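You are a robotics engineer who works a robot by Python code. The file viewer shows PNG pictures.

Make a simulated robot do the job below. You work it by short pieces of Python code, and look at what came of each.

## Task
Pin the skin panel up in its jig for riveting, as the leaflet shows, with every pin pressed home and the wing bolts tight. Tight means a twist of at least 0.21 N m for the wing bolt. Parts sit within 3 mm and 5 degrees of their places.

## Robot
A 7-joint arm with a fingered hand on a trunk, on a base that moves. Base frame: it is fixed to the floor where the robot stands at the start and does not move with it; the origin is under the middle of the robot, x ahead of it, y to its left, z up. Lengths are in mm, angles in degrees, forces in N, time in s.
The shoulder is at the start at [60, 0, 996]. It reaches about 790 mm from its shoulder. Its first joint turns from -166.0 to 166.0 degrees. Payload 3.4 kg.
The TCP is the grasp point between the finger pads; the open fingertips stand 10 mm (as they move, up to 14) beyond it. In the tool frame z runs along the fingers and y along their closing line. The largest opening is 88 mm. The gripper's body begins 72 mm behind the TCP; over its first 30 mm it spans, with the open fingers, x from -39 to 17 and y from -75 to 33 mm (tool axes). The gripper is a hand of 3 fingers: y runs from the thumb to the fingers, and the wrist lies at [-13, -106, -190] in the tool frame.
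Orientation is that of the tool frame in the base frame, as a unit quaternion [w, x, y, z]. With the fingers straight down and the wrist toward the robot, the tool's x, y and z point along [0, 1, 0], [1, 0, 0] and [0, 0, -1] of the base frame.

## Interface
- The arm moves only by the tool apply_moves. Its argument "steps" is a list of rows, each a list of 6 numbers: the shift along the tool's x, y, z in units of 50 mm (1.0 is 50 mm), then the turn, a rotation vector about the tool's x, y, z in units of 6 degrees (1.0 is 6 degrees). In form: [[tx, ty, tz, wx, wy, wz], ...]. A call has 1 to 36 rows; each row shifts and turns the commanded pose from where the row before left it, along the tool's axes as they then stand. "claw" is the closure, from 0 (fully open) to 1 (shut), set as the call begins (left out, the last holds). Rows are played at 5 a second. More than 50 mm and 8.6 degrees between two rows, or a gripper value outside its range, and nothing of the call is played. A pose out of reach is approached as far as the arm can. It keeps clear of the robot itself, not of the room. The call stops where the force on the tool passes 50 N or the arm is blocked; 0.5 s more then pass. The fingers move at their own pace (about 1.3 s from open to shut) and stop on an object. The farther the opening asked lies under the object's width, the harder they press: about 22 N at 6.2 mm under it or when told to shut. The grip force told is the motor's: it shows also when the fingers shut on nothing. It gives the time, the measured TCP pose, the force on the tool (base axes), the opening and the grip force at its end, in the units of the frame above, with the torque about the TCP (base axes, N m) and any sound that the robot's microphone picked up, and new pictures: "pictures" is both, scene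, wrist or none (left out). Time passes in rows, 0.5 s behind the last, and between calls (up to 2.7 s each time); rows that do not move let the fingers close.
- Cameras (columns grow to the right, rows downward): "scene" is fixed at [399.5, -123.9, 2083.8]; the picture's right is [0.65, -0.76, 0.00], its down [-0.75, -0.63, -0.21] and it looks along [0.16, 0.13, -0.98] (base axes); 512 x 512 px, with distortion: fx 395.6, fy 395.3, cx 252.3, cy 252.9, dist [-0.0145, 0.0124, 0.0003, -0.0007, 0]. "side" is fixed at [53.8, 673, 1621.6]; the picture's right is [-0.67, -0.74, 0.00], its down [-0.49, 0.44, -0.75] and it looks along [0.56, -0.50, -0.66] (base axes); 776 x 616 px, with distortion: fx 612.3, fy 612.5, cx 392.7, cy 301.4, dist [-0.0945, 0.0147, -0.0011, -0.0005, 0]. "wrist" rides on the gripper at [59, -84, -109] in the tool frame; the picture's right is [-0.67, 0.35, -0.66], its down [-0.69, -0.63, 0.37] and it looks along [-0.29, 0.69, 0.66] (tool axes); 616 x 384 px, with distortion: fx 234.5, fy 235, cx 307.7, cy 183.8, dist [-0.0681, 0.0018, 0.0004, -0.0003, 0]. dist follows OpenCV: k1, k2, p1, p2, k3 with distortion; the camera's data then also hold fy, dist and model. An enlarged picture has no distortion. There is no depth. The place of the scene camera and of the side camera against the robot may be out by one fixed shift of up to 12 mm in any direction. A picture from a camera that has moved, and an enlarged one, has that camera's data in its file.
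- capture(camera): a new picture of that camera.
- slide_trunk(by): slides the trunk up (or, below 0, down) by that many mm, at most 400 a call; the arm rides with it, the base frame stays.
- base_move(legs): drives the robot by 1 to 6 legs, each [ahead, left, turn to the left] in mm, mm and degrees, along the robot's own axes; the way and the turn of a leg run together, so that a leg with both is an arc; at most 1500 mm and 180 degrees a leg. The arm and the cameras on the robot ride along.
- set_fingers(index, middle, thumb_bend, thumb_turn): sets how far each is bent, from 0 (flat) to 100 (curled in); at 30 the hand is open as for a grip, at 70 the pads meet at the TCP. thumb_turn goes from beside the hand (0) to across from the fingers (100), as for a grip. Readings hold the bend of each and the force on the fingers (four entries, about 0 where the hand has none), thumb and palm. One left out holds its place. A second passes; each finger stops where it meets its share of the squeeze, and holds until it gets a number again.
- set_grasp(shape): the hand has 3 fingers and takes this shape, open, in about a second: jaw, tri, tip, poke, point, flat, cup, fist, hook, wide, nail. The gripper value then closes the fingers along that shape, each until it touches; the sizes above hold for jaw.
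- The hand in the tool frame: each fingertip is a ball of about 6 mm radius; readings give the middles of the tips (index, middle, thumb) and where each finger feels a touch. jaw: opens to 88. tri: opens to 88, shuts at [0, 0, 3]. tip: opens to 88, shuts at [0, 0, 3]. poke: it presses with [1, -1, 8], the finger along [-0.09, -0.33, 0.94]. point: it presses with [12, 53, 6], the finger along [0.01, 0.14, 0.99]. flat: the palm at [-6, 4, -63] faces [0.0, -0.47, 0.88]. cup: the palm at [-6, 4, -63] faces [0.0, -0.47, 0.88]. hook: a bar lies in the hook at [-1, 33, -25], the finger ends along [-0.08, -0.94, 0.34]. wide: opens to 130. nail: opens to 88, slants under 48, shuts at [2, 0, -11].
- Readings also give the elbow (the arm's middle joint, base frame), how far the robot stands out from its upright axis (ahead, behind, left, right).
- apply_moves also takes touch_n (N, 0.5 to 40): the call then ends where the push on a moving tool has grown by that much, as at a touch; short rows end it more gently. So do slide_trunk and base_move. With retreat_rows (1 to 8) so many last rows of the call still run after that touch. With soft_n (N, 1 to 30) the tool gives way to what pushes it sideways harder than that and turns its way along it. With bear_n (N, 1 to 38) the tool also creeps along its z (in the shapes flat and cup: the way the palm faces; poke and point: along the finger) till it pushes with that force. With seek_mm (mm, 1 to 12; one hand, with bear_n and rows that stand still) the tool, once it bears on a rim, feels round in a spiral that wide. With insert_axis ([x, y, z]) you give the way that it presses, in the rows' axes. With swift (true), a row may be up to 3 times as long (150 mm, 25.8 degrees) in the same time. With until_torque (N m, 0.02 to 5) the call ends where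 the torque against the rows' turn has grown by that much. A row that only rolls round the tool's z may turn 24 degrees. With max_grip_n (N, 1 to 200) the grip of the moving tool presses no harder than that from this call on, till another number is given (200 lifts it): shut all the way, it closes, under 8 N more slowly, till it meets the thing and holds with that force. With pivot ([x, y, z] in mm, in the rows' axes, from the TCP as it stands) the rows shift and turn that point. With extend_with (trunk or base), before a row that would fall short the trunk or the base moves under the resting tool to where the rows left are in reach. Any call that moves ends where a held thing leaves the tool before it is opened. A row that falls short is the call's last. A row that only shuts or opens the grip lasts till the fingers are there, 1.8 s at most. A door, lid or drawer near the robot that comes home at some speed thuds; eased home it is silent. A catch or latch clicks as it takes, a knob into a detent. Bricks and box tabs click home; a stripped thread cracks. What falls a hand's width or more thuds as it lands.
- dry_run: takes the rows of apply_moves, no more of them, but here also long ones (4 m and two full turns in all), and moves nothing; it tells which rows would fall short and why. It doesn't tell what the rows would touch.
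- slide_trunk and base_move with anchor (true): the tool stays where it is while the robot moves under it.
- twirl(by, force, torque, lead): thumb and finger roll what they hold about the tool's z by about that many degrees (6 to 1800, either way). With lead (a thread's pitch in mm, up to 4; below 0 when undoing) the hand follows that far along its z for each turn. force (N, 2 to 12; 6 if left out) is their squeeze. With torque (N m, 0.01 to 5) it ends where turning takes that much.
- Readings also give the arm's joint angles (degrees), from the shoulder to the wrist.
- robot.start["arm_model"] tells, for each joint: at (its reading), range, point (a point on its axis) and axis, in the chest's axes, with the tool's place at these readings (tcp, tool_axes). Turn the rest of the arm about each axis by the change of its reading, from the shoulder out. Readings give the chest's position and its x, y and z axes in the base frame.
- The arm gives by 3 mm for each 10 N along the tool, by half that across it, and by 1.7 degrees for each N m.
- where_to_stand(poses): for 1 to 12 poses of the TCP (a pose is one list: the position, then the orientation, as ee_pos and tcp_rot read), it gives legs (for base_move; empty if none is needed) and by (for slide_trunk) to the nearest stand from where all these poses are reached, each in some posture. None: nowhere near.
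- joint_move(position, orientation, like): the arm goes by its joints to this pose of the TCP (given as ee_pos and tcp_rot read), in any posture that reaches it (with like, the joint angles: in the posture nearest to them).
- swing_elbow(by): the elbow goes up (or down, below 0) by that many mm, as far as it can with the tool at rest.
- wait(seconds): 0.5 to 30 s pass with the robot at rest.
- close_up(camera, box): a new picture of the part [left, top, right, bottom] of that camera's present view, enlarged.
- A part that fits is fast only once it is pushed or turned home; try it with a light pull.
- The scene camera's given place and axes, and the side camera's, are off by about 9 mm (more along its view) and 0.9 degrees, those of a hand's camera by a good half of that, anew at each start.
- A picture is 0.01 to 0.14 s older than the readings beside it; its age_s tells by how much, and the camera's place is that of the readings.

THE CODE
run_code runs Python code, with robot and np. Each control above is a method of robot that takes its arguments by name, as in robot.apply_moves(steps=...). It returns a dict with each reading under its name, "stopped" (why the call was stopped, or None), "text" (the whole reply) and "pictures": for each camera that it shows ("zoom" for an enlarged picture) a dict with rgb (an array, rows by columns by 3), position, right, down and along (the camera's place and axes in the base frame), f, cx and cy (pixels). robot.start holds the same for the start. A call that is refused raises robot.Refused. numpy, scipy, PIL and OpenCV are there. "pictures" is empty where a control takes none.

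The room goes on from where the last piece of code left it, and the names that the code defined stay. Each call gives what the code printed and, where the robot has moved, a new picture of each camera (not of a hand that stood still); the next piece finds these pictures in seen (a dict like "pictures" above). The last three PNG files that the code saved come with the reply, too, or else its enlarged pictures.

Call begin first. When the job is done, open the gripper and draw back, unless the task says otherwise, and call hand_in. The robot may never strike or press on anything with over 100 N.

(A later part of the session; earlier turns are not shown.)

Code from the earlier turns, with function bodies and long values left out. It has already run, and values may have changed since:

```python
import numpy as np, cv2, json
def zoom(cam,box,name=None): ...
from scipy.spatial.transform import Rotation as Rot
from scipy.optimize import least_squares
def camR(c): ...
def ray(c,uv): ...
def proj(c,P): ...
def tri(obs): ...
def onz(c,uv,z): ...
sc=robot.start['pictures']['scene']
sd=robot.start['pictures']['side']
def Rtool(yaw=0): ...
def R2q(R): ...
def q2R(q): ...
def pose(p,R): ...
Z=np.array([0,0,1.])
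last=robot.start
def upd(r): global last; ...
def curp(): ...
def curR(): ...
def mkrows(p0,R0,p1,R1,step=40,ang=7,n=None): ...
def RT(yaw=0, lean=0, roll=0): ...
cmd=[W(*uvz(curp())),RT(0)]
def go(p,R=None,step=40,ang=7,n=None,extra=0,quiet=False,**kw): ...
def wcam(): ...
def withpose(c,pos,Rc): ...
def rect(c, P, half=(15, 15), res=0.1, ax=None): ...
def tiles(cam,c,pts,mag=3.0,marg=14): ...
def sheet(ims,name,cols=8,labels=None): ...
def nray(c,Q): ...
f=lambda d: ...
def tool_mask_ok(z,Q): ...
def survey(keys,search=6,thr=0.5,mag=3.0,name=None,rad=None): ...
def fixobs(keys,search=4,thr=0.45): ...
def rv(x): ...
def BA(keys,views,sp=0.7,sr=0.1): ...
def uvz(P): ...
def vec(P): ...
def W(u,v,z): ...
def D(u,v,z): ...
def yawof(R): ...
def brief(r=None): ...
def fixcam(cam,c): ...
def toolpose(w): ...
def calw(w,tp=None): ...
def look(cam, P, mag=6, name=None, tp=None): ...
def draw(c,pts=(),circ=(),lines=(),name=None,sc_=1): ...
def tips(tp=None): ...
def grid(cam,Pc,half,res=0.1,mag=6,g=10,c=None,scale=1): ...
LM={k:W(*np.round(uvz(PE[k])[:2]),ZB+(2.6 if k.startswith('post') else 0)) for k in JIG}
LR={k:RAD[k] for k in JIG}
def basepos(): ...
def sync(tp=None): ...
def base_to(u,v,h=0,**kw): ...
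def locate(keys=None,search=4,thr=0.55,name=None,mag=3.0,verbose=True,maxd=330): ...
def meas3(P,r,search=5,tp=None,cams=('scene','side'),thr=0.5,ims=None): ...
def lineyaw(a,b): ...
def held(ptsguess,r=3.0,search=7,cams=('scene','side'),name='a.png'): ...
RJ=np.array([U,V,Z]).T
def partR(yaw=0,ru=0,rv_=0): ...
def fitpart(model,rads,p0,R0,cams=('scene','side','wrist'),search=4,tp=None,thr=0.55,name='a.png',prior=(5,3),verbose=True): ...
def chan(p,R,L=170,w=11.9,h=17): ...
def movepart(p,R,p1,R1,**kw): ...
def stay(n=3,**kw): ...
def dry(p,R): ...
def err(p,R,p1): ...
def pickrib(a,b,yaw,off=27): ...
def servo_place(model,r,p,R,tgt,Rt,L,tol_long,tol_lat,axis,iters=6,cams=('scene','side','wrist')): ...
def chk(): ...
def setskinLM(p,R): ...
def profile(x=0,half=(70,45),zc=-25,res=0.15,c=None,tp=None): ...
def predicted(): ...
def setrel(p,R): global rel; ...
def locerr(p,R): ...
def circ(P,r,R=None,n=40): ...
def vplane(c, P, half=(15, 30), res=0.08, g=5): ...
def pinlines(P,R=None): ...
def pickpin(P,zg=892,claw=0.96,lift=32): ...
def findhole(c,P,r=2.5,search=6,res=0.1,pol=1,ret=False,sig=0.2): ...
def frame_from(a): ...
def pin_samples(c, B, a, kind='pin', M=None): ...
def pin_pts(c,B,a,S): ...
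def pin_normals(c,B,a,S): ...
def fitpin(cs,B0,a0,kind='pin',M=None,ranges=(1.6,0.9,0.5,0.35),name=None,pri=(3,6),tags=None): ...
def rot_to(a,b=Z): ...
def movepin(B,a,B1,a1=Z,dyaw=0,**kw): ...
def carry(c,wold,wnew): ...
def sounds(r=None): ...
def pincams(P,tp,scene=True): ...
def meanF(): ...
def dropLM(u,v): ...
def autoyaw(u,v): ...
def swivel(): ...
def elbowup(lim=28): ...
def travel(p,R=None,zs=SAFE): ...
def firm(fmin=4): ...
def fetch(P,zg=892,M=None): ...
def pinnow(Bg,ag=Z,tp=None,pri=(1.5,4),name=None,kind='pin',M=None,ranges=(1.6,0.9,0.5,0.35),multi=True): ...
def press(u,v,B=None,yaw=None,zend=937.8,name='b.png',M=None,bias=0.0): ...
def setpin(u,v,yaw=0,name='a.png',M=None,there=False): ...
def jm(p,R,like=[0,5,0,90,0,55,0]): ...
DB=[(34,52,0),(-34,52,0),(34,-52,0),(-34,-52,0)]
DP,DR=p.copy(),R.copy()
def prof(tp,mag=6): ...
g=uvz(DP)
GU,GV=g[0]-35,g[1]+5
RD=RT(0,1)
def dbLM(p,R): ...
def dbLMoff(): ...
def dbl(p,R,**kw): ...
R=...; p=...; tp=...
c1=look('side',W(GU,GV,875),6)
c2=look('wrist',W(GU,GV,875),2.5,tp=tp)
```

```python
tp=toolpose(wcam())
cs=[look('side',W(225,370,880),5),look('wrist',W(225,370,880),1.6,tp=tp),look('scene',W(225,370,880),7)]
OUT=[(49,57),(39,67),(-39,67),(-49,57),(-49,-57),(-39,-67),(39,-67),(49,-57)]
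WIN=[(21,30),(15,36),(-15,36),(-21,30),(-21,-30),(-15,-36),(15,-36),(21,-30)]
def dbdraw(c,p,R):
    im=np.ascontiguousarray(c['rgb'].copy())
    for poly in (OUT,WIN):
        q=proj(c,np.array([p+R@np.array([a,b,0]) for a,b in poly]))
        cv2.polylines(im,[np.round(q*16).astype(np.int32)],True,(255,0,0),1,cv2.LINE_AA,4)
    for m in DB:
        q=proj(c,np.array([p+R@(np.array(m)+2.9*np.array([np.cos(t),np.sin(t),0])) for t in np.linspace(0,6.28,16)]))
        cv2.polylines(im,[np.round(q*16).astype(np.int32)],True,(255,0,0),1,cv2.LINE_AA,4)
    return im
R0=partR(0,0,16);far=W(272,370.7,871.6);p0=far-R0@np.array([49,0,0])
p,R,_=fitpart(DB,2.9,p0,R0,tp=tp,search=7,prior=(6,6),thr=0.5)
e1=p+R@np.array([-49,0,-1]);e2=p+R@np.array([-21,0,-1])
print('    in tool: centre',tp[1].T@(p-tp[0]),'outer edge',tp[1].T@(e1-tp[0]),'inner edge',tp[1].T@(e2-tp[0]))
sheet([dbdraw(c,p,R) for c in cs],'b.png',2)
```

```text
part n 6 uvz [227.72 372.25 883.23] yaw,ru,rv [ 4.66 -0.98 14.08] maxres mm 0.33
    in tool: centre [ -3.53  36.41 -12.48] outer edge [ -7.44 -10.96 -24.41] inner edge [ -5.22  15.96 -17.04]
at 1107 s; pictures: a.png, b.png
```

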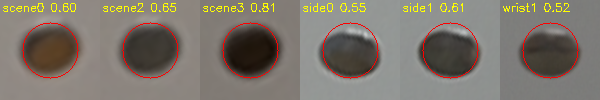

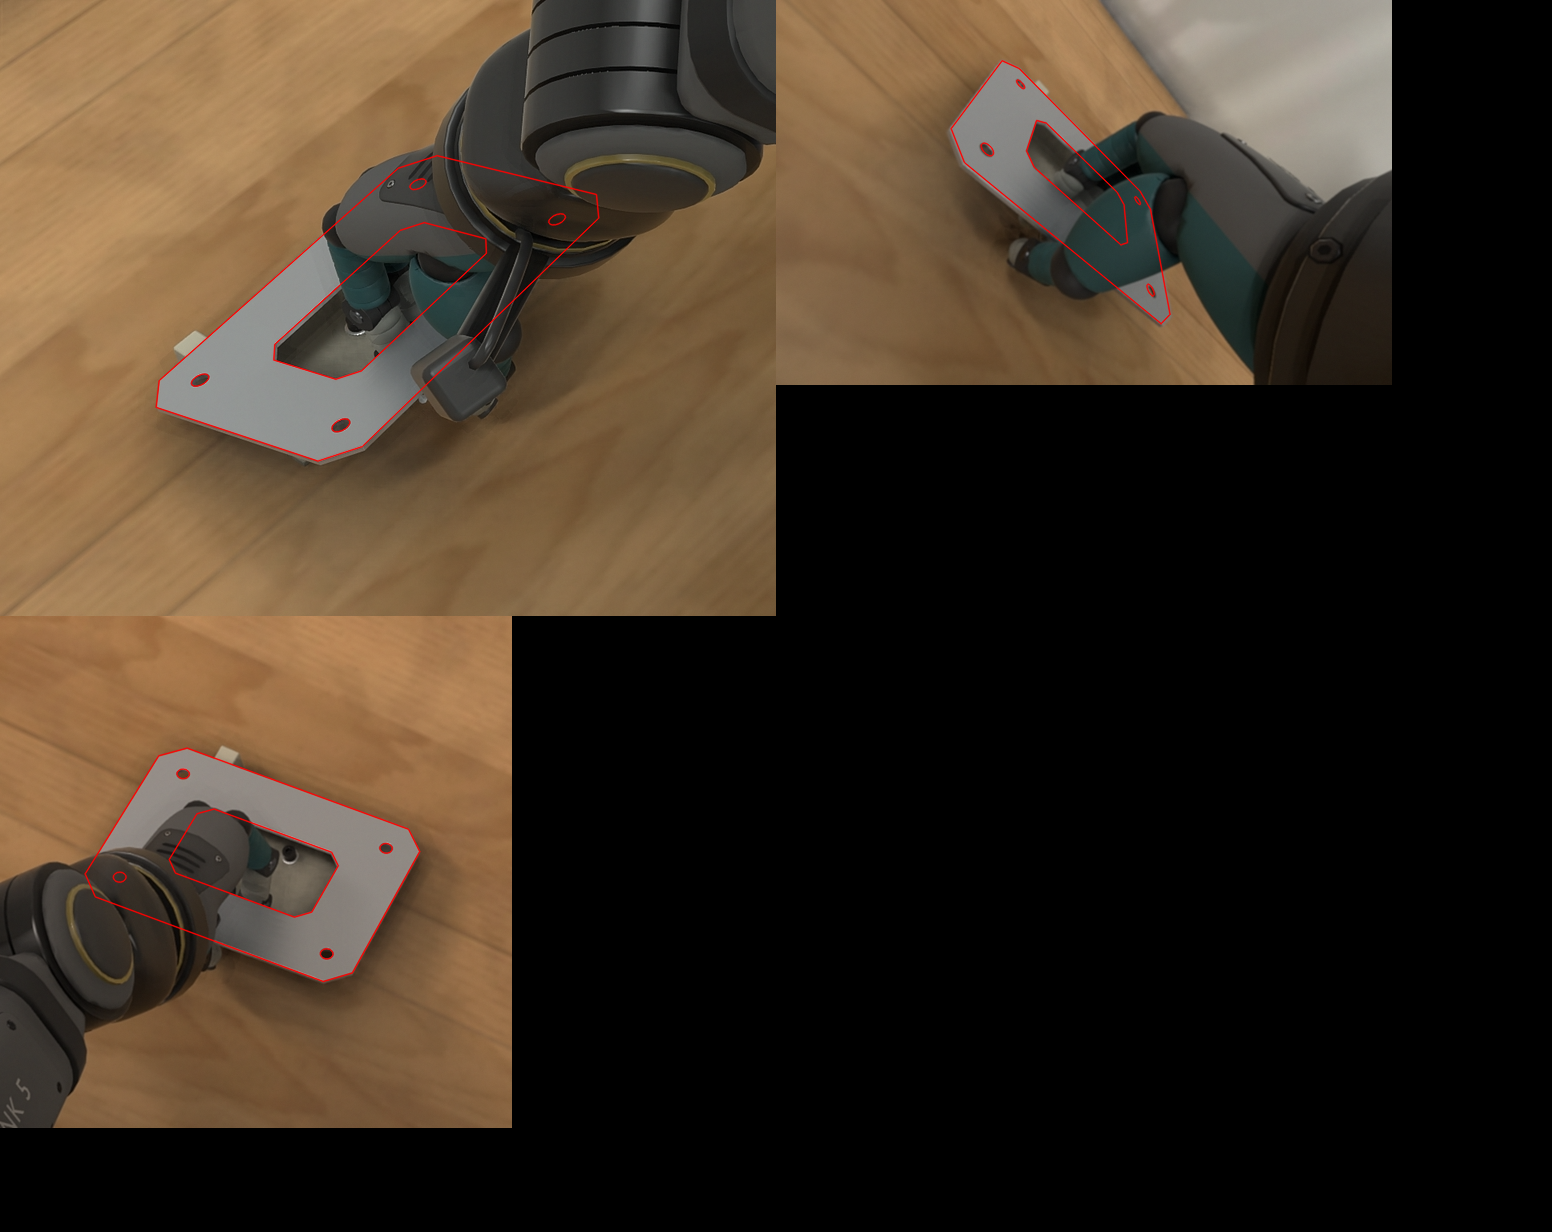

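```python
stay(3,claw=1-19/88,quiet=True);print(last['grip_width'],last['finger forces'])
stay(3,claw=1-23/88,quiet=True);print(last['grip_width'],last['finger forces'])
r=go(cmd[0]+D(14,0,0),step=1.5,touch_n=4,extra=1);print(last['grip_width'],last['finger forces'])
stay(3,claw=1-28/88,quiet=True);print(last['grip_width'],last['finger forces'])
stay(4,claw=1-36/88,quiet=True);print(last['grip_width'],last['finger forces'],sounds())
p,R,tp=dbl(W(241,371,871.7),partR(2),search=7,prior=(6,5))
print([uvz(t) for t in tips(tp)])
cs=[look('side',W(235,370,875),5),look('wrist',W(235,370,875),1.6,tp=tp)]
sheet([dbdraw(c,p,R) for c in cs],'b.png',2)
```

```text
18.7 [0.1, 0.0, 0.0, 0.1, 0.1, 0.0]
22.4 [0.1, 0.1, 0.1, 0.1, 0.3, 0.0]
t 1111.7 uvz [205.53 376.21 870.5 ] yaw 0.0 F [-0.23 -0.56 -0.4 ] M [0.   0.01 0.  ] w 22.4 g 0.1 stop None J [-20.4  42.7   0.4  75.8 -28.   28.   41.2]
22.4 [0.2, 0.1, 0.0, 0.1, 0.2, 0.0]
26.8 [0.0, 0.0, 0.1, 0.0, 0.0, 0.0]
35.6 [0.0, 0.0, 0.0, 0.0, 0.0, 0.1] []
part n 7 uvz [241.9  372.91 871.27] yaw,ru,rv [2.83 0.43 0.1 ] maxres mm 0.57
    in tool: centre [-3.18 36.23  0.08] outer edge [ -5.61 -12.72   0.04] inner edge [-4.21 15.24  0.63]
[array([229.56, 380.68, 866.68]), array([230.02, 366.39, 868.03]), array([181.41, 375.71, 868.64])]
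at 1114 s; pictures: scene, wrist, side, a.png, b.png
```

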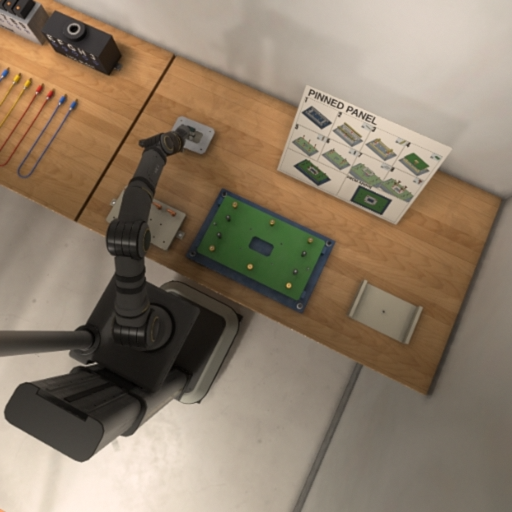

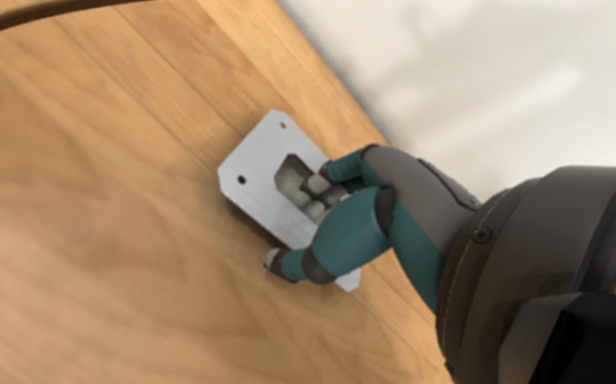

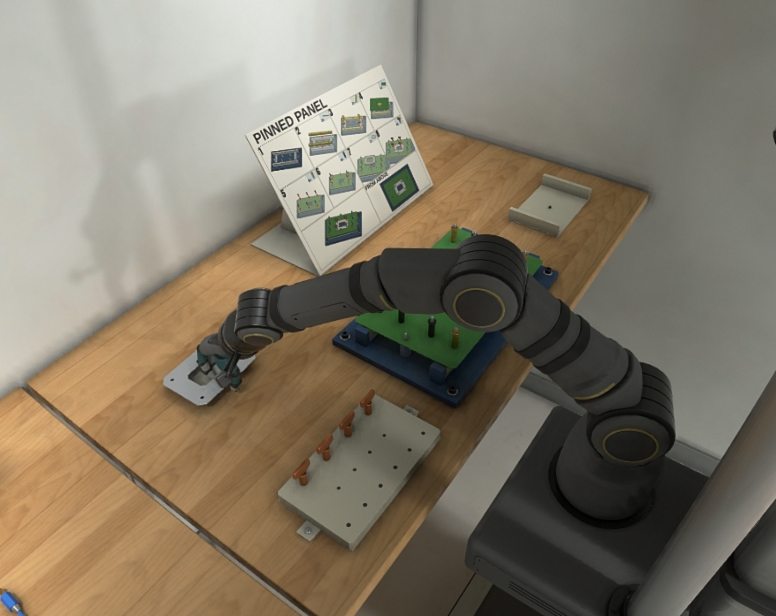

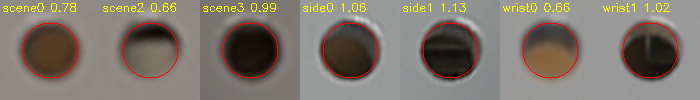

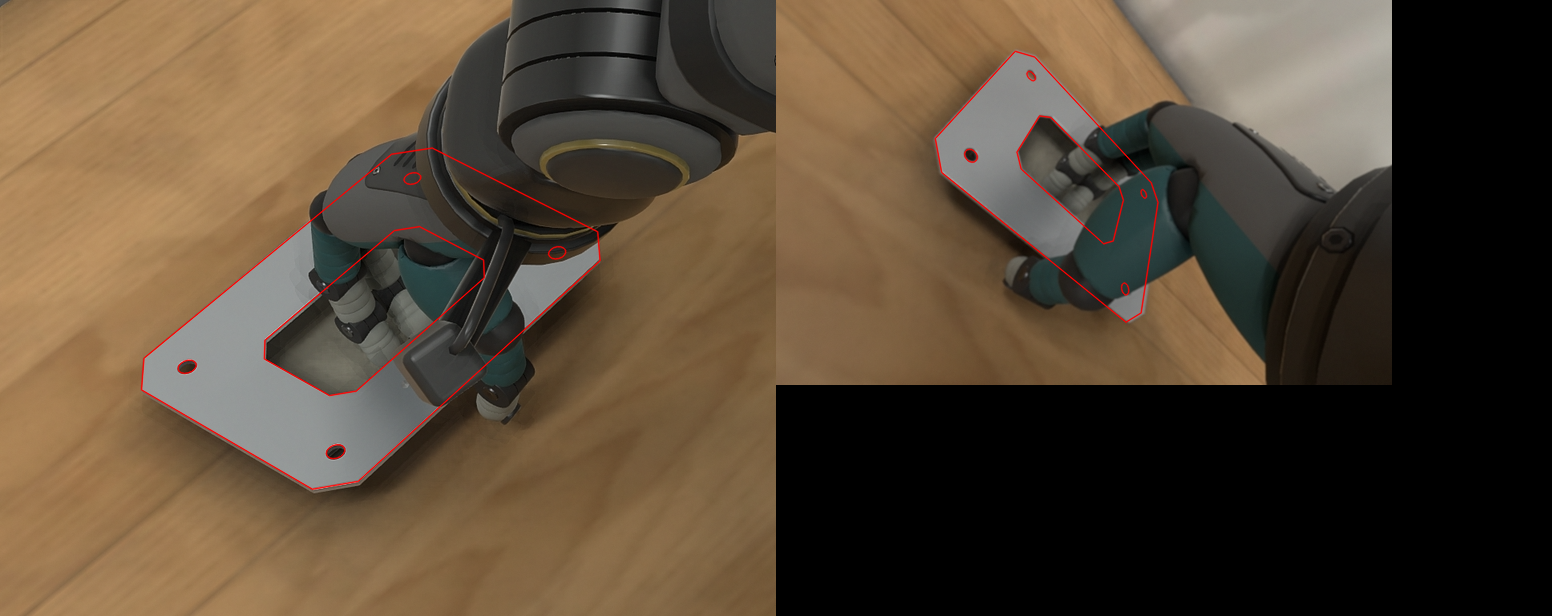

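```python
stay(3,claw=1-40/88,quiet=True)
go(cmd[0]+D(0.7,0,20),step=3,quiet=True)
go(cmd[0]+D(0,0,90),step=20,quiet=True)
Pv=W(60,300,1040)
go(Pv,RT(20),step=30,quiet=True)
camS=fixcam('side',sd)['position'];print(uvz(camS))
x=camS-Pv;x/=np.linalg.norm(x);y=np.cross(-Z,x);y/=np.linalg.norm(y);z=np.cross(x,y)
Rv=np.column_stack([x,y,z]);print(vec(x),vec(y),vec(z),'wrist',uvz(Pv+Rv@np.array([-13,-106,-190])))
print(dry(Pv,Rv)[:300])
```

```text
[-392.68  754.1  1614.08]
[-0.53  0.53  0.67] [ 0.71  0.71 -0.  ] [-0.47  0.47 -0.75] wrist [  81.24  128.55 1172.88]
every row is in reach
fingertips at the last pose, as now bent (base frame): [[606.0, 363.0, 1041.0], [615.0, 357.0, 1032.0], [582.0, 315.0, 1039.0]]
at 1121 s; pictures: scene, wrist, side
```

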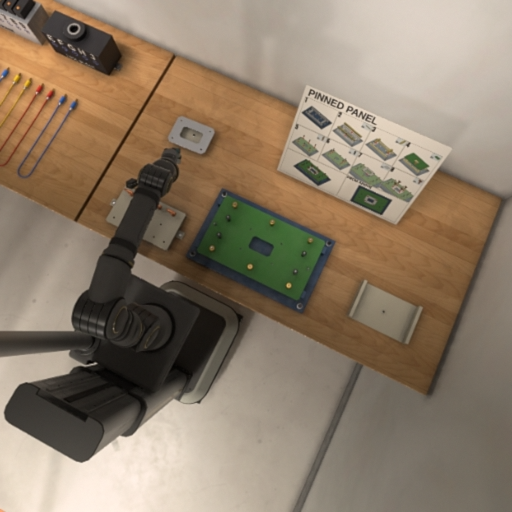

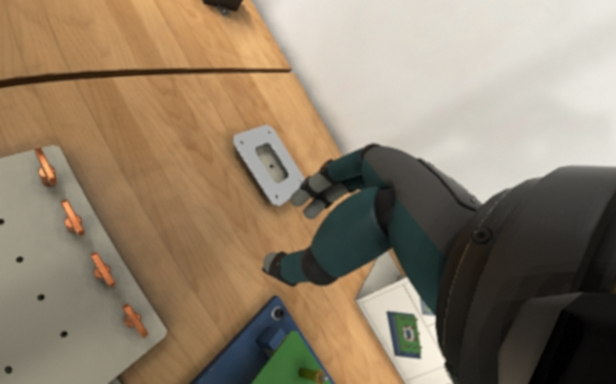

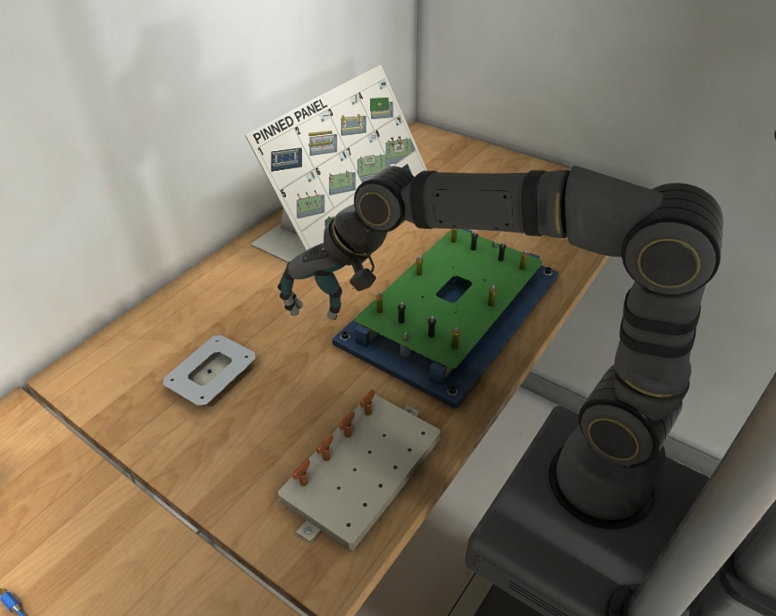

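```python
DP,DR,_=fitpart(DB,2.9,p,R,cams=('scene','side'),name=None)
go(Pv,Rv,ang=5,extra=2)
def prof2(tp,mag=7,half=(55,28),res=0.075,zc=-10):
    Pc=tp[0]+tp[1][:,2]*zc
    c=look('side',Pc,mag)
    im,ok,back=rect(c,Pc,half,res,ax=(-tp[1][:,1],tp[1][:,2]));im=np.ascontiguousarray(im);ov=im.copy()
    H_,W_=im.shape[:2]
    for y in range(-80,81,5):
        X=int(W_//2-y/res);cv2.line(ov,(X,0),(X,H_),(255,0,0),1);cv2.putText(im,str(y),(X+2,12),0,0.4,(255,255,0),1)
    for z_ in range(-70,31,5):
        Y=int(H_//2+(z_-zc)/res);cv2.line(ov,(0,Y),(W_,Y),(255,0,0),1);cv2.putText(im,str(z_),(0,Y-2),0,0.4,(255,255,0),1)
    return cv2.addWeighted(im,0.75,ov,0.25,0)
ims=[]
for shp,wd in [('nail',36),('nail',22),('tip',8)]:
    if last['shape']!=shp: upd(robot.set_grasp(shape=shp))
    stay(8,claw=1-wd/88,quiet=True)
    print(shp,last['grip_width'],last['fingertips'],last['bend'])
    tp=toolpose(wcam());ims.append(prof2(tp))
for im,n in zip(ims,['a.png','b.png','c.png']): sheet([im],n,1)
```

```text
part n 8 uvz [241.73 372.94 871.69] yaw,ru,rv [ 2.82 -0.1   0.02] maxres mm 0.16
t 1123.3 uvz [  60.69  300.93 1039.3 ] yaw 45.0 F [-0.09  0.94 -0.5 ] M [0.   0.   0.01] w 39.2 g 0.1 stop None J [ 15.6  25.5  10.6  81.2  49.5  81.5 -48. ]
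nail 35.7 [[1.6, 23.7, -10.0], [-6.9, -2.5, -40.1], [1.7, -25.1, -10.9]] [62.0, 93.0, 42.0, 100.0]
nail 21.3 [[2.5, 16.8, -11.3], [-6.9, -2.5, -40.1], [1.4, -16.4, -10.8]] [71.0, 93.0, 50.0, 100.0]
tip 9.0 [[-0.8, 10.1, 3.3], [-6.9, -2.5, -40.1], [-0.1, -11.6, 2.5]] [66.0, 93.0, 66.0, 100.0]
at 1133 s; pictures: scene, wrist, side, a.png, b.png, c.png
```

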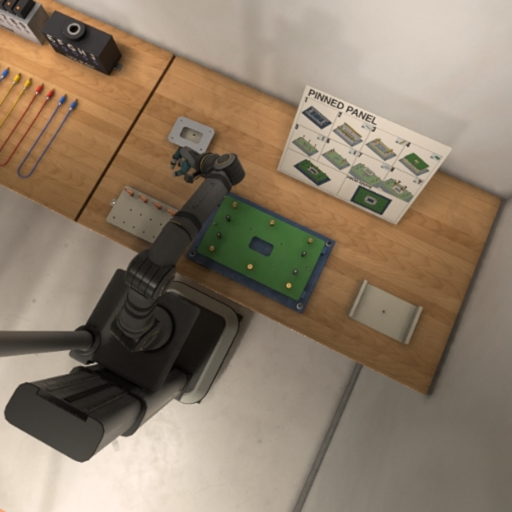

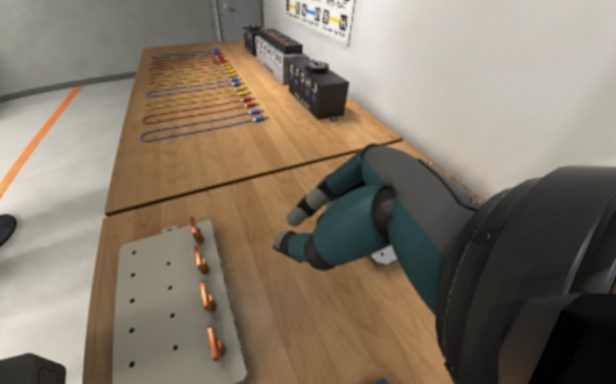

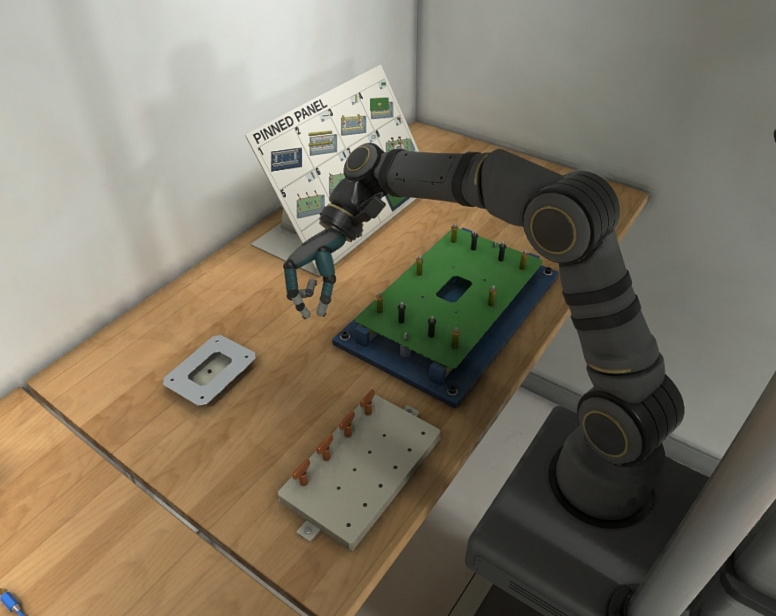

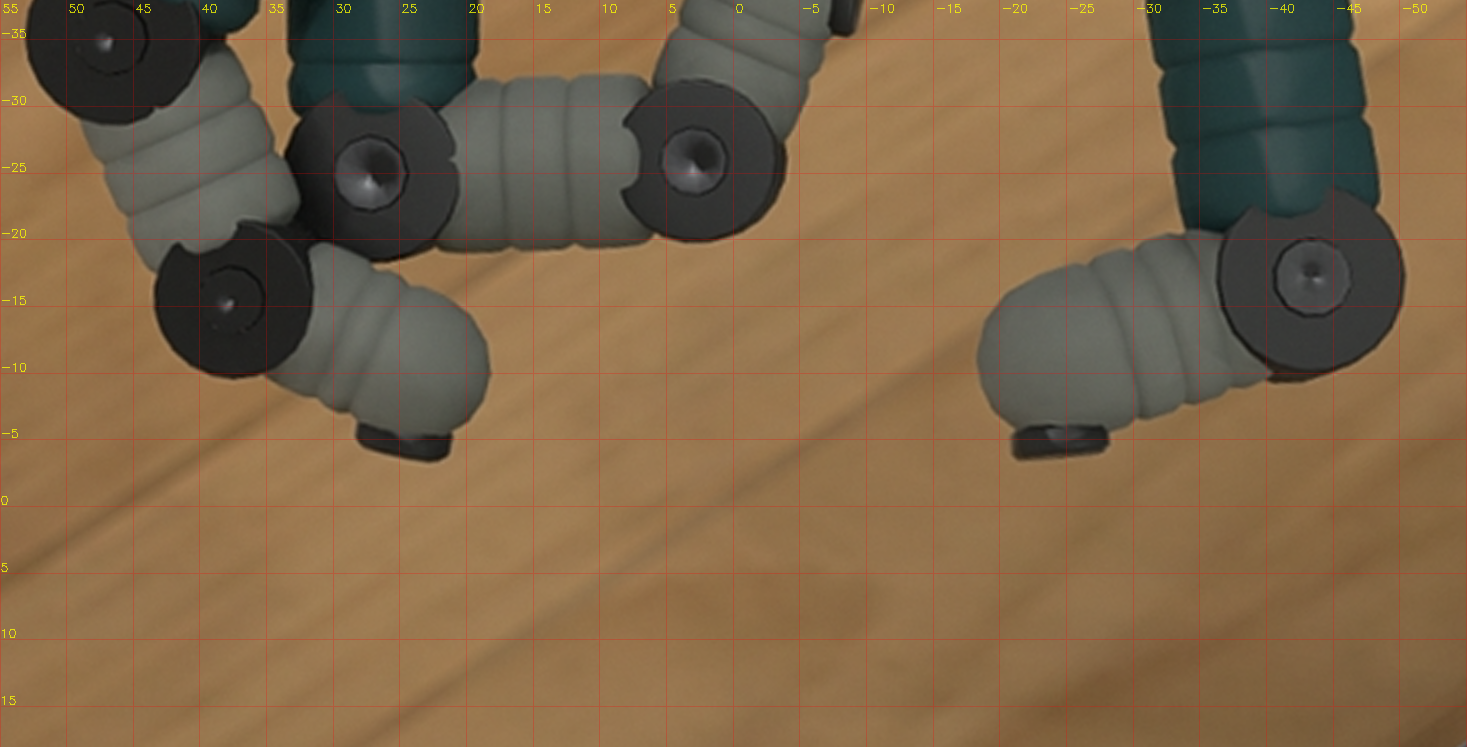

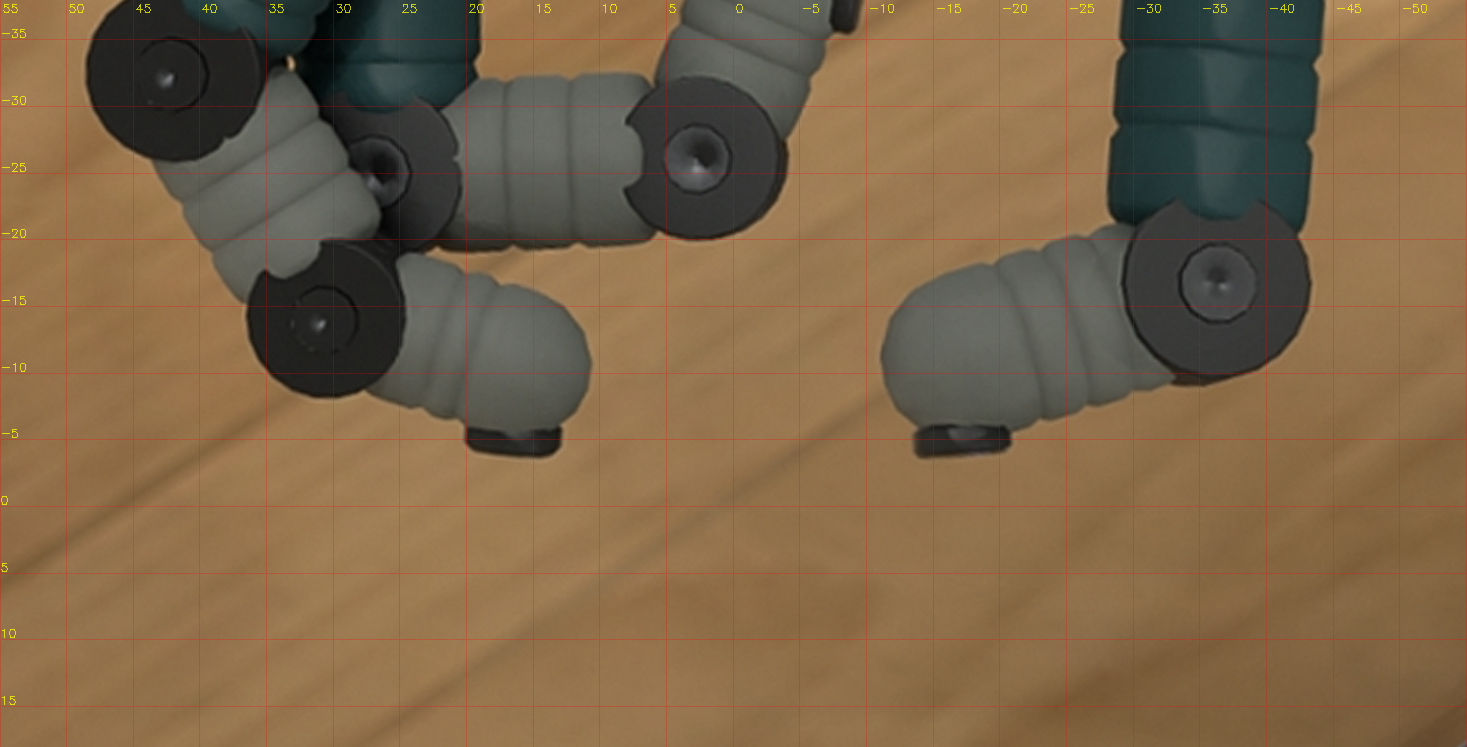

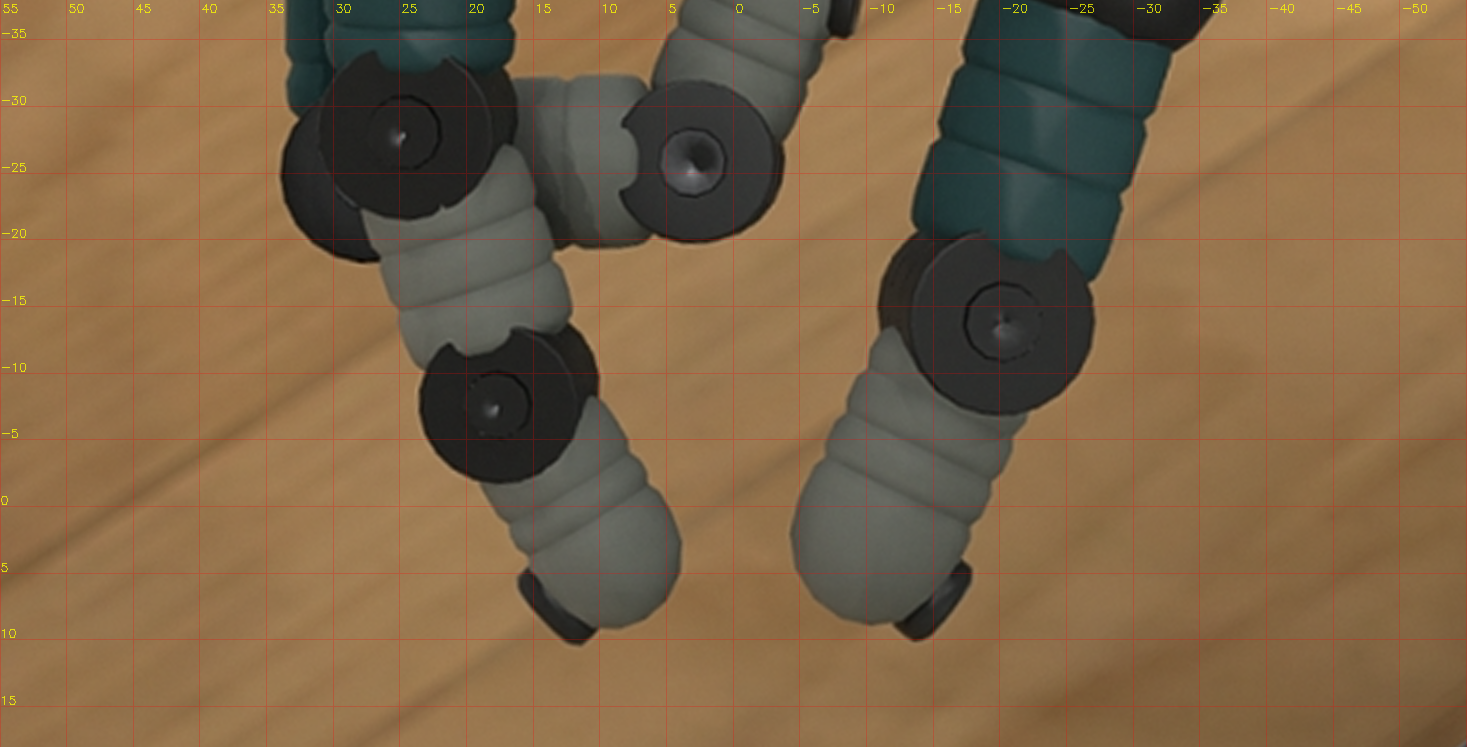

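```python
go(Pv,RT(20),ang=5,quiet=True)
upd(robot.set_grasp(shape='jaw'))
stay(6,claw=1-38/88,quiet=True)
G=DP+DR@np.array([-35,4.0,0]);g=uvz(G);print(g)
RD=RT(2.8,1)
go(W(g[0],g[1],985),RD,step=30,quiet=True)
go(W(g[0],g[1],895),RD,step=15,extra=3,quiet=True)
dbLM(DP,DR);tp=locate();sync(tp)
go(W(g[0],g[1],886),RD,step=3,extra=2,quiet=True)
tp=locate();T=[DR.T@(t-DP) for t in tips(tp)];print(T)
dbLMoff()
assert T[0][0]>-13 and T[1][0]>-13 and T[2][0]<-57
r=go(W(g[0],g[1],869.5),RD,step=3,touch_n=2,extra=1)
assert not r['stopped']
for wd in (28,22,16,10):
    stay(3,claw=1-wd/88,max_grip_n=14,quiet=True);print(wd,last['grip_width'],last['grasp_force'],last['finger forces'],meanF())
R0=partR(4,0,14);far=DP+DR@np.array([49,0,0]);p0=far-R0@np.array([49,0,0])
p,R,tp=dbl(p0,R0,search=7,prior=(6,6),thr=0.5)
cs=[look('side',W(235,370,880),5),look('wrist',W(235,370,880),1.6,tp=tp)]
sheet([dbdraw(c,p,R) for c in cs],'b.png',2)
```

```text
[206.58 375.21 871.7 ]
locate n 2 uvz [205.39 375.39 895.14] yaw 2.73 corr [ 0.97 -0.78 -0.36] [-0.27  0.44 -0.06] maxres 0.4
locate n 2 uvz [206.87 375.03 886.06] yaw 2.69 corr [-0.52 -1.06 -0.43] [-0.16  0.1   0.15] maxres 0.1
[array([-10.15,   8.91,  11.22]), array([-10.39,  -4.68,  11.93]), array([-60.66,   4.43,  10.98])]
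t 1146.7 uvz [207.4  374.54 870.5 ] yaw 2.7 F [-0.02 -0.1  -0.2 ] M [ 0.   -0.07  0.01] w 38.0 g 0.1 stop None J [-17.5  42.6   3.6  75.7 -27.9  27.4  37.3]
28 28.8 0.1 [0.0, 0.0, 0.1, 0.1, 0.1, 0.0] [0.12 0.13 0.07]
22 15.6 1.5 [0.3, 0.1, 0.0, 0.1, 0.2, 0.0] [ 0.26 -0.09 -0.1 ]
16 15.1 2.3 [1.7, 0.1, 0.1, 0.1, 1.4, 0.0] [ 0.14 -0.11  0.1 ]
10 6.1 1.4 [0.4, 0.0, 0.1, 0.0, 0.4, 0.0] [ 0.37 -0.07  0.05]
part n 5 uvz [241.86 374.22 883.43] yaw,ru,rv [ 7.94  0.21 17.9 ] maxres mm 0.50
    in tool: centre [ -1.88  34.75 -12.84] outer edge [ -6.46 -11.74 -27.68] inner edge [ -3.83  14.64 -18.66]
at 1153 s; pictures: scene, wrist, side, a.png, b.png
```

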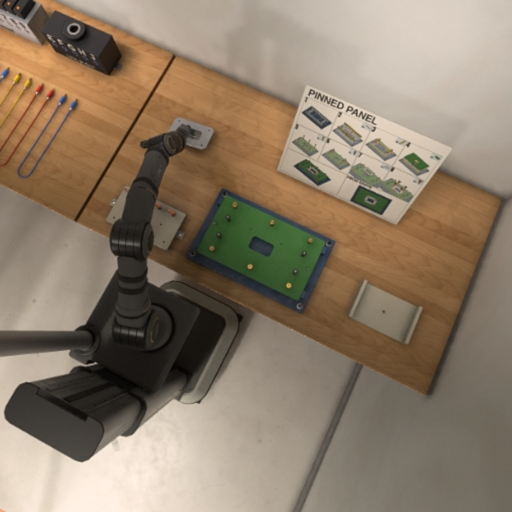

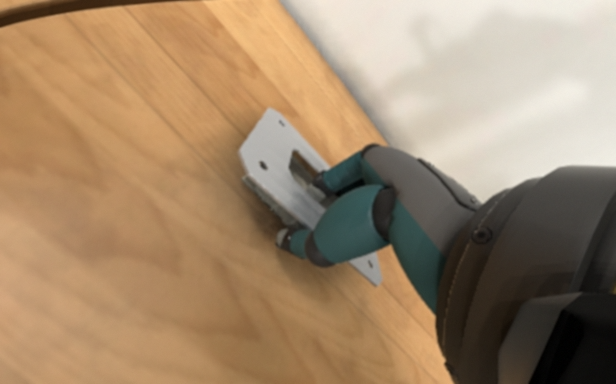

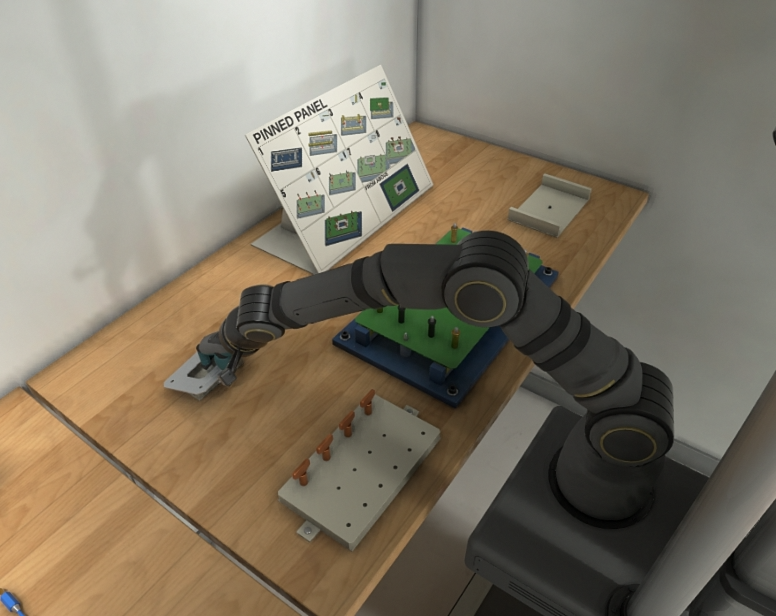

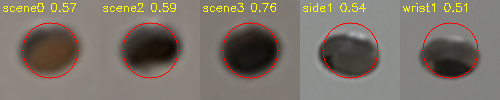

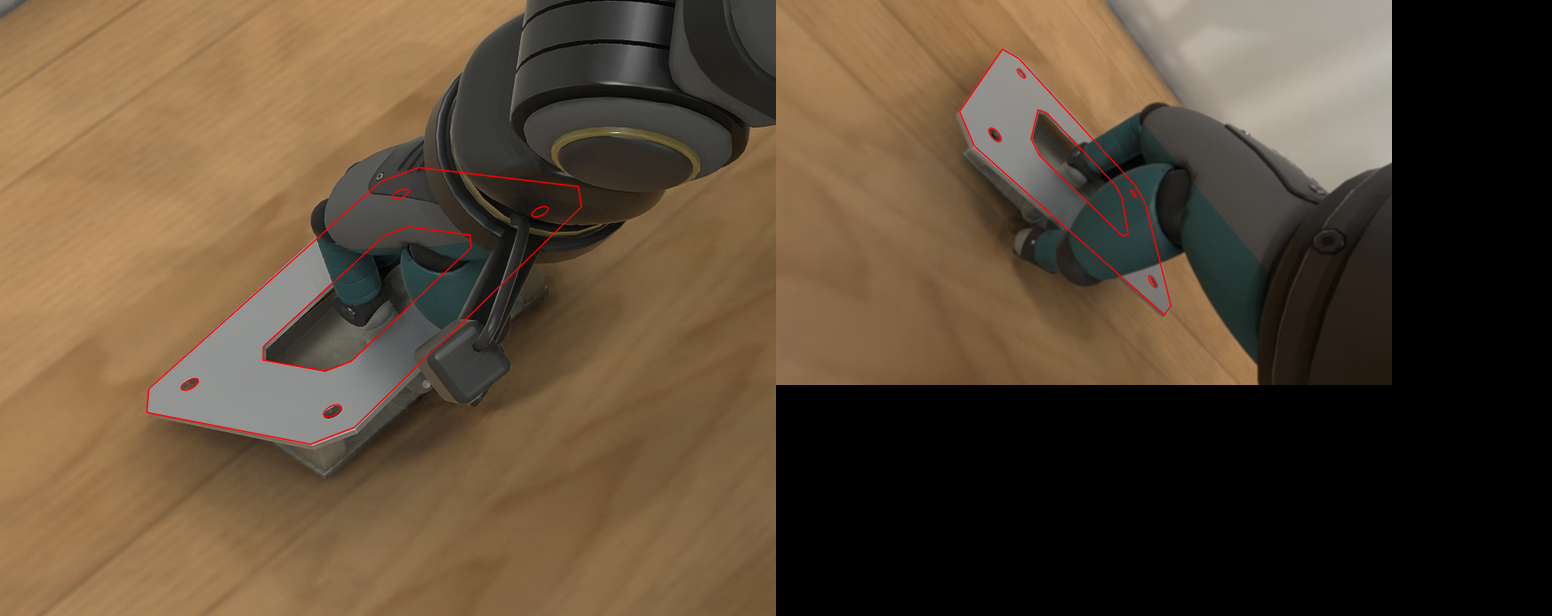

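```python
for i in range(2):
    stay(4,claw=1.0,max_grip_n=14,quiet=True);print(last['grip_width'],last['grasp_force'],last['finger forces'],meanF(),last['fingertips'],last.get('touch'))
p,R,tp=dbl(p,R,search=6,prior=(6,6),thr=0.45)
cs=[look('side',W(235,370,880),5),look('wrist',W(235,370,880),1.6,tp=tp)]
sheet([dbdraw(c,p,R) for c in cs],'b.png',2)
```

```text
2.0 13.7 [2.4, 0.1, 0.0, 0.0, 1.9, 0.0] [ 0.39  0.01 -0.07] [[3.7, 4.1, 1.9], [-8.6, 2.6, 1.2], [-1.6, -1.9, 0.5]] [[4.3, 13.8, -23.4], None, [1.0, -12.8, -33.6]]
1.9 14.1 [2.3, 0.0, 0.1, 0.1, 2.0, 0.0] [ 0.17 -0.27  0.22] [[3.7, 4.1, 1.9], [-8.6, 2.6, 1.2], [-1.6, -1.9, 0.5]] [[5.1, 14.1, -24.1], None, [1.8, -12.6, -33.9]]
part n 3 uvz [242.55 374.55 884.51] yaw,ru,rv [ 8.96  0.27 21.78] maxres mm 0.01
    in tool: centre [ -1.62  35.41 -13.85] outer edge [ -7.12  -9.9  -31.71] inner edge [ -3.96  15.77 -20.98]
at 1155 s; pictures: scene, wrist, side, a.png, b.png
```

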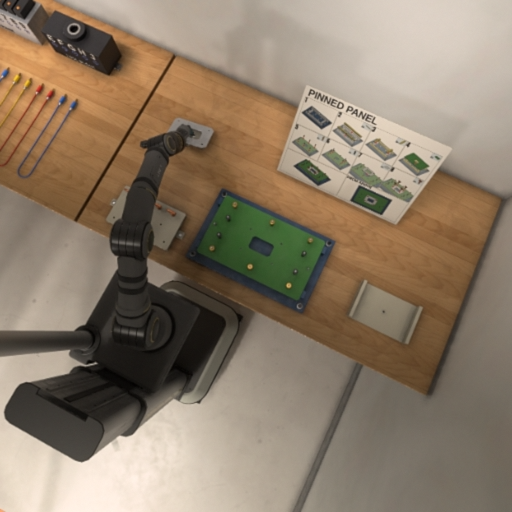

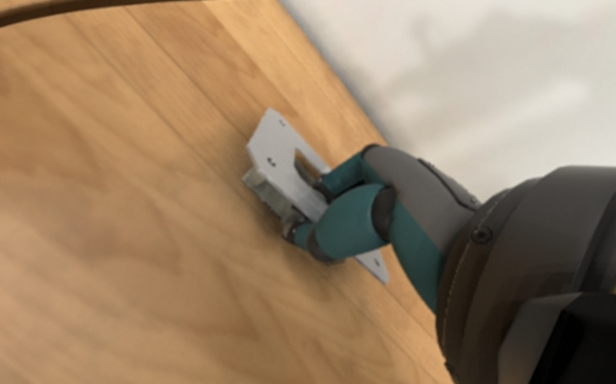

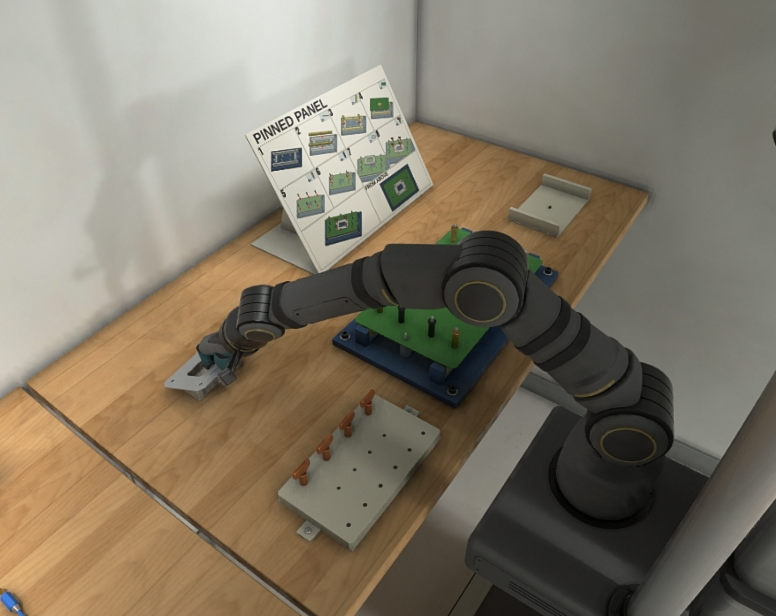

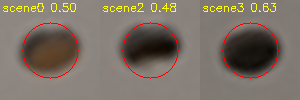

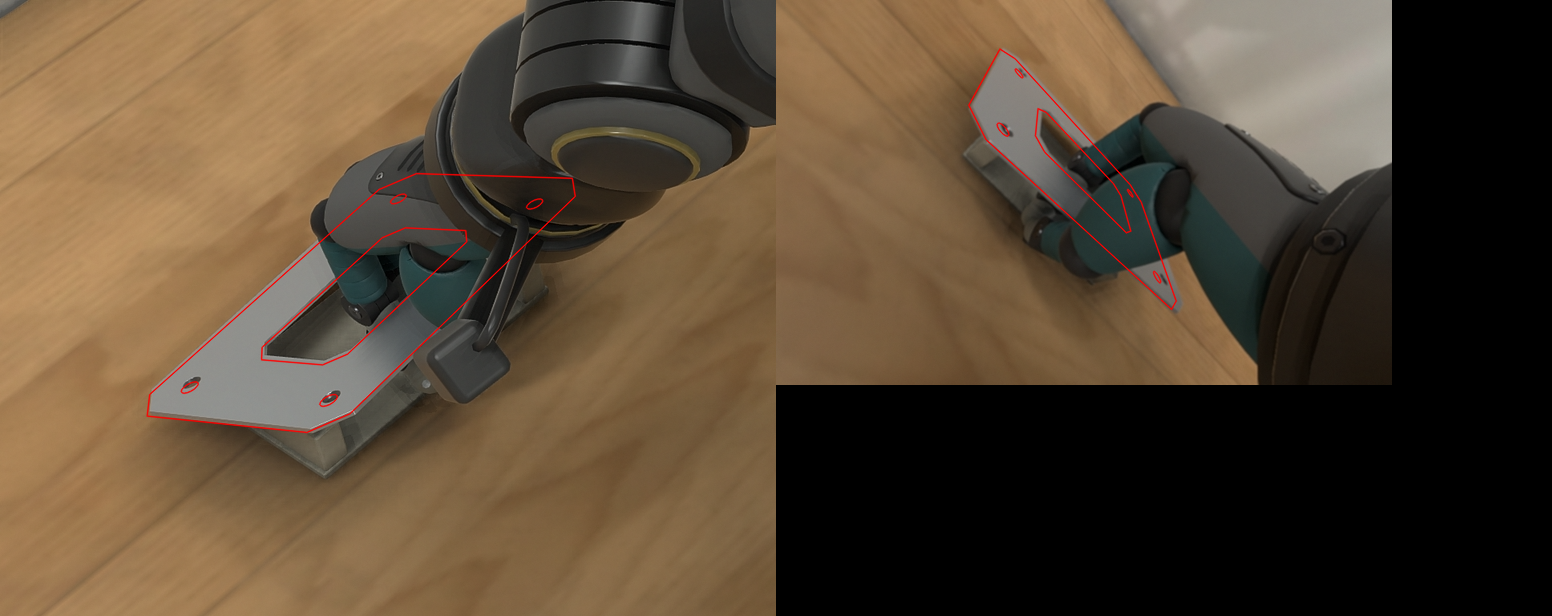

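```python
def fitdb(p0,R0,cams=('scene','side','wrist'),search=5,tp=None,thr=0.55,prior=(6,6),name=None,its=3):
    model=np.array(DB,float);pts={i:p0+R0@m for i,m in enumerate(model)};zs=[]
    tp=tp or toolpose(wcam())
    for cam in cams:
        base=calw(robot.start['pictures']['wrist'],tp) if cam=='wrist' else fixcam(cam,sc if cam=='scene' else sd)
        for z,ks in tiles(cam,base,pts,mag=3.0 if cam=='wrist' else 6,marg=20 if cam=='wrist' else 12):
            zs.append((cam,withpose(z,base['position'],camR(base)),ks))
    p,R=p0,R0
    for it in range(its):
        ob=[];ims=[];lab=[];T=RJ@R.T
        for cam,z,ks in zs:
            z2=withpose(z,p+T@(z['position']-p),T@camR(z))
            for k in ks:
                Q,s,v=findhole(z2,p+RJ@model[k],r=2.9,search=search if it<its-1 else 2.5,ret=True,sig=0.25)
                if s>thr: ob.append((cam,z,k,nray(z2,Q)));ims.append(v);lab.append('%s%d %.2f'%(cam,k,s))
        def res(x):
            R=rv(x[3:]/1000)@R0;p=p0+x[:3];out=[]
            for cam,z,k,n in ob:
                q=(p+R@model[k]-z['position'])@camR(z);out+=list((q[:2]/q[2]-n)*q[2]/(0.3 if cam=='wrist' else 0.15))
            return np.array(out+list(x[:3]/prior[0])+list(np.degrees(x[3:]/1000)/prior[1]))
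        s=least_squares(res,np.zeros(6),loss='soft_l1')
        p=p0+s.x[:3];R=rv(s.x[3:]/1000)@R0
    if ims and name: sheet(ims,name,10,lab)
    e1=p+R@np.array([-49,0,-1]);e2=p+R@np.array([-21,0,-1])
    print('plate n',len(ob),'uvz',uvz(p),'yaw,ru,rv',Rot.from_matrix(RJ.T@R).as_euler('zxy',degrees=True),'maxres %.2f'%(0.15*np.abs(s.fun[:-6]).max() if ob else -1),'| tool: outer',tp[1].T@(e1-tp[0]),'inner',tp[1].T@(e2-tp[0]))
    return p,R,tp
def showdb(p,R,tp,name='b.png'):
    cs=[look('side',p,5),look('wrist',p,1.6,tp=tp)]
    sheet([dbdraw(c,p,R) for c in cs],name,2)
p,R,tp=fitdb(p,R)
for dz in (4,4,6):
    r=go(cmd[0]+D(0,0,dz),step=1.5,extra=2,quiet=True);print(r['stopped'],last['grip_width'],last['finger forces'],meanF(),last.get('touch'))
    p,R,tp=fitdb(p+D(0,0,dz*0.7),R)
showdb(p,R,tp)
```

```text
plate n 7 uvz [241.59 373.64 886.85] yaw,ru,rv [ 8.8  -0.07 21.45] maxres 0.35 | tool: outer [ -7.86 -10.95 -33.86] inner [ -4.78  14.77 -23.24]
None 1.5 [1.8, 0.0, 0.0, 0.0, 1.4, 0.1] [ 0.85 -0.36  0.03] [[3.9, 13.3, -23.3], None, [0.5, -13.9, -35.8]]
plate n 6 uvz [240.43 373.68 889.12] yaw,ru,rv [ 9.25 -0.13 24.28] maxres 0.17 | tool: outer [ -8.64 -11.38 -35.01] inner [ -5.28  13.79 -23.2 ]
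None 0.9 [1.0, 0.1, 0.0, 0.0, 0.7, 0.1] [ 0.38  0.18 -0.23] [[2.6, 13.5, -24.2], None, [1.4, -13.4, -37.2]]
plate n 5 uvz [239.13 373.84 892.02] yaw,ru,rv [11.96 -1.71 28.15] maxres 0.10 | tool: outer [-10.39 -10.28 -36.23] inner [ -5.7   13.78 -22.7 ]
None 1.0 [0.2, 0.0, 0.1, 0.0, 0.2, 0.0] [-0.57  0.04 -0.32] None
plate n 1 uvz [240.23 374.77 896.98] yaw,ru,rv [12.21 -2.96 28.63] maxres 0.00 | tool: outer [-10.62  -8.53 -35.49] inner [ -5.79  15.32 -21.64]
at 1159 s; pictures: scene, wrist, side, b.png
```

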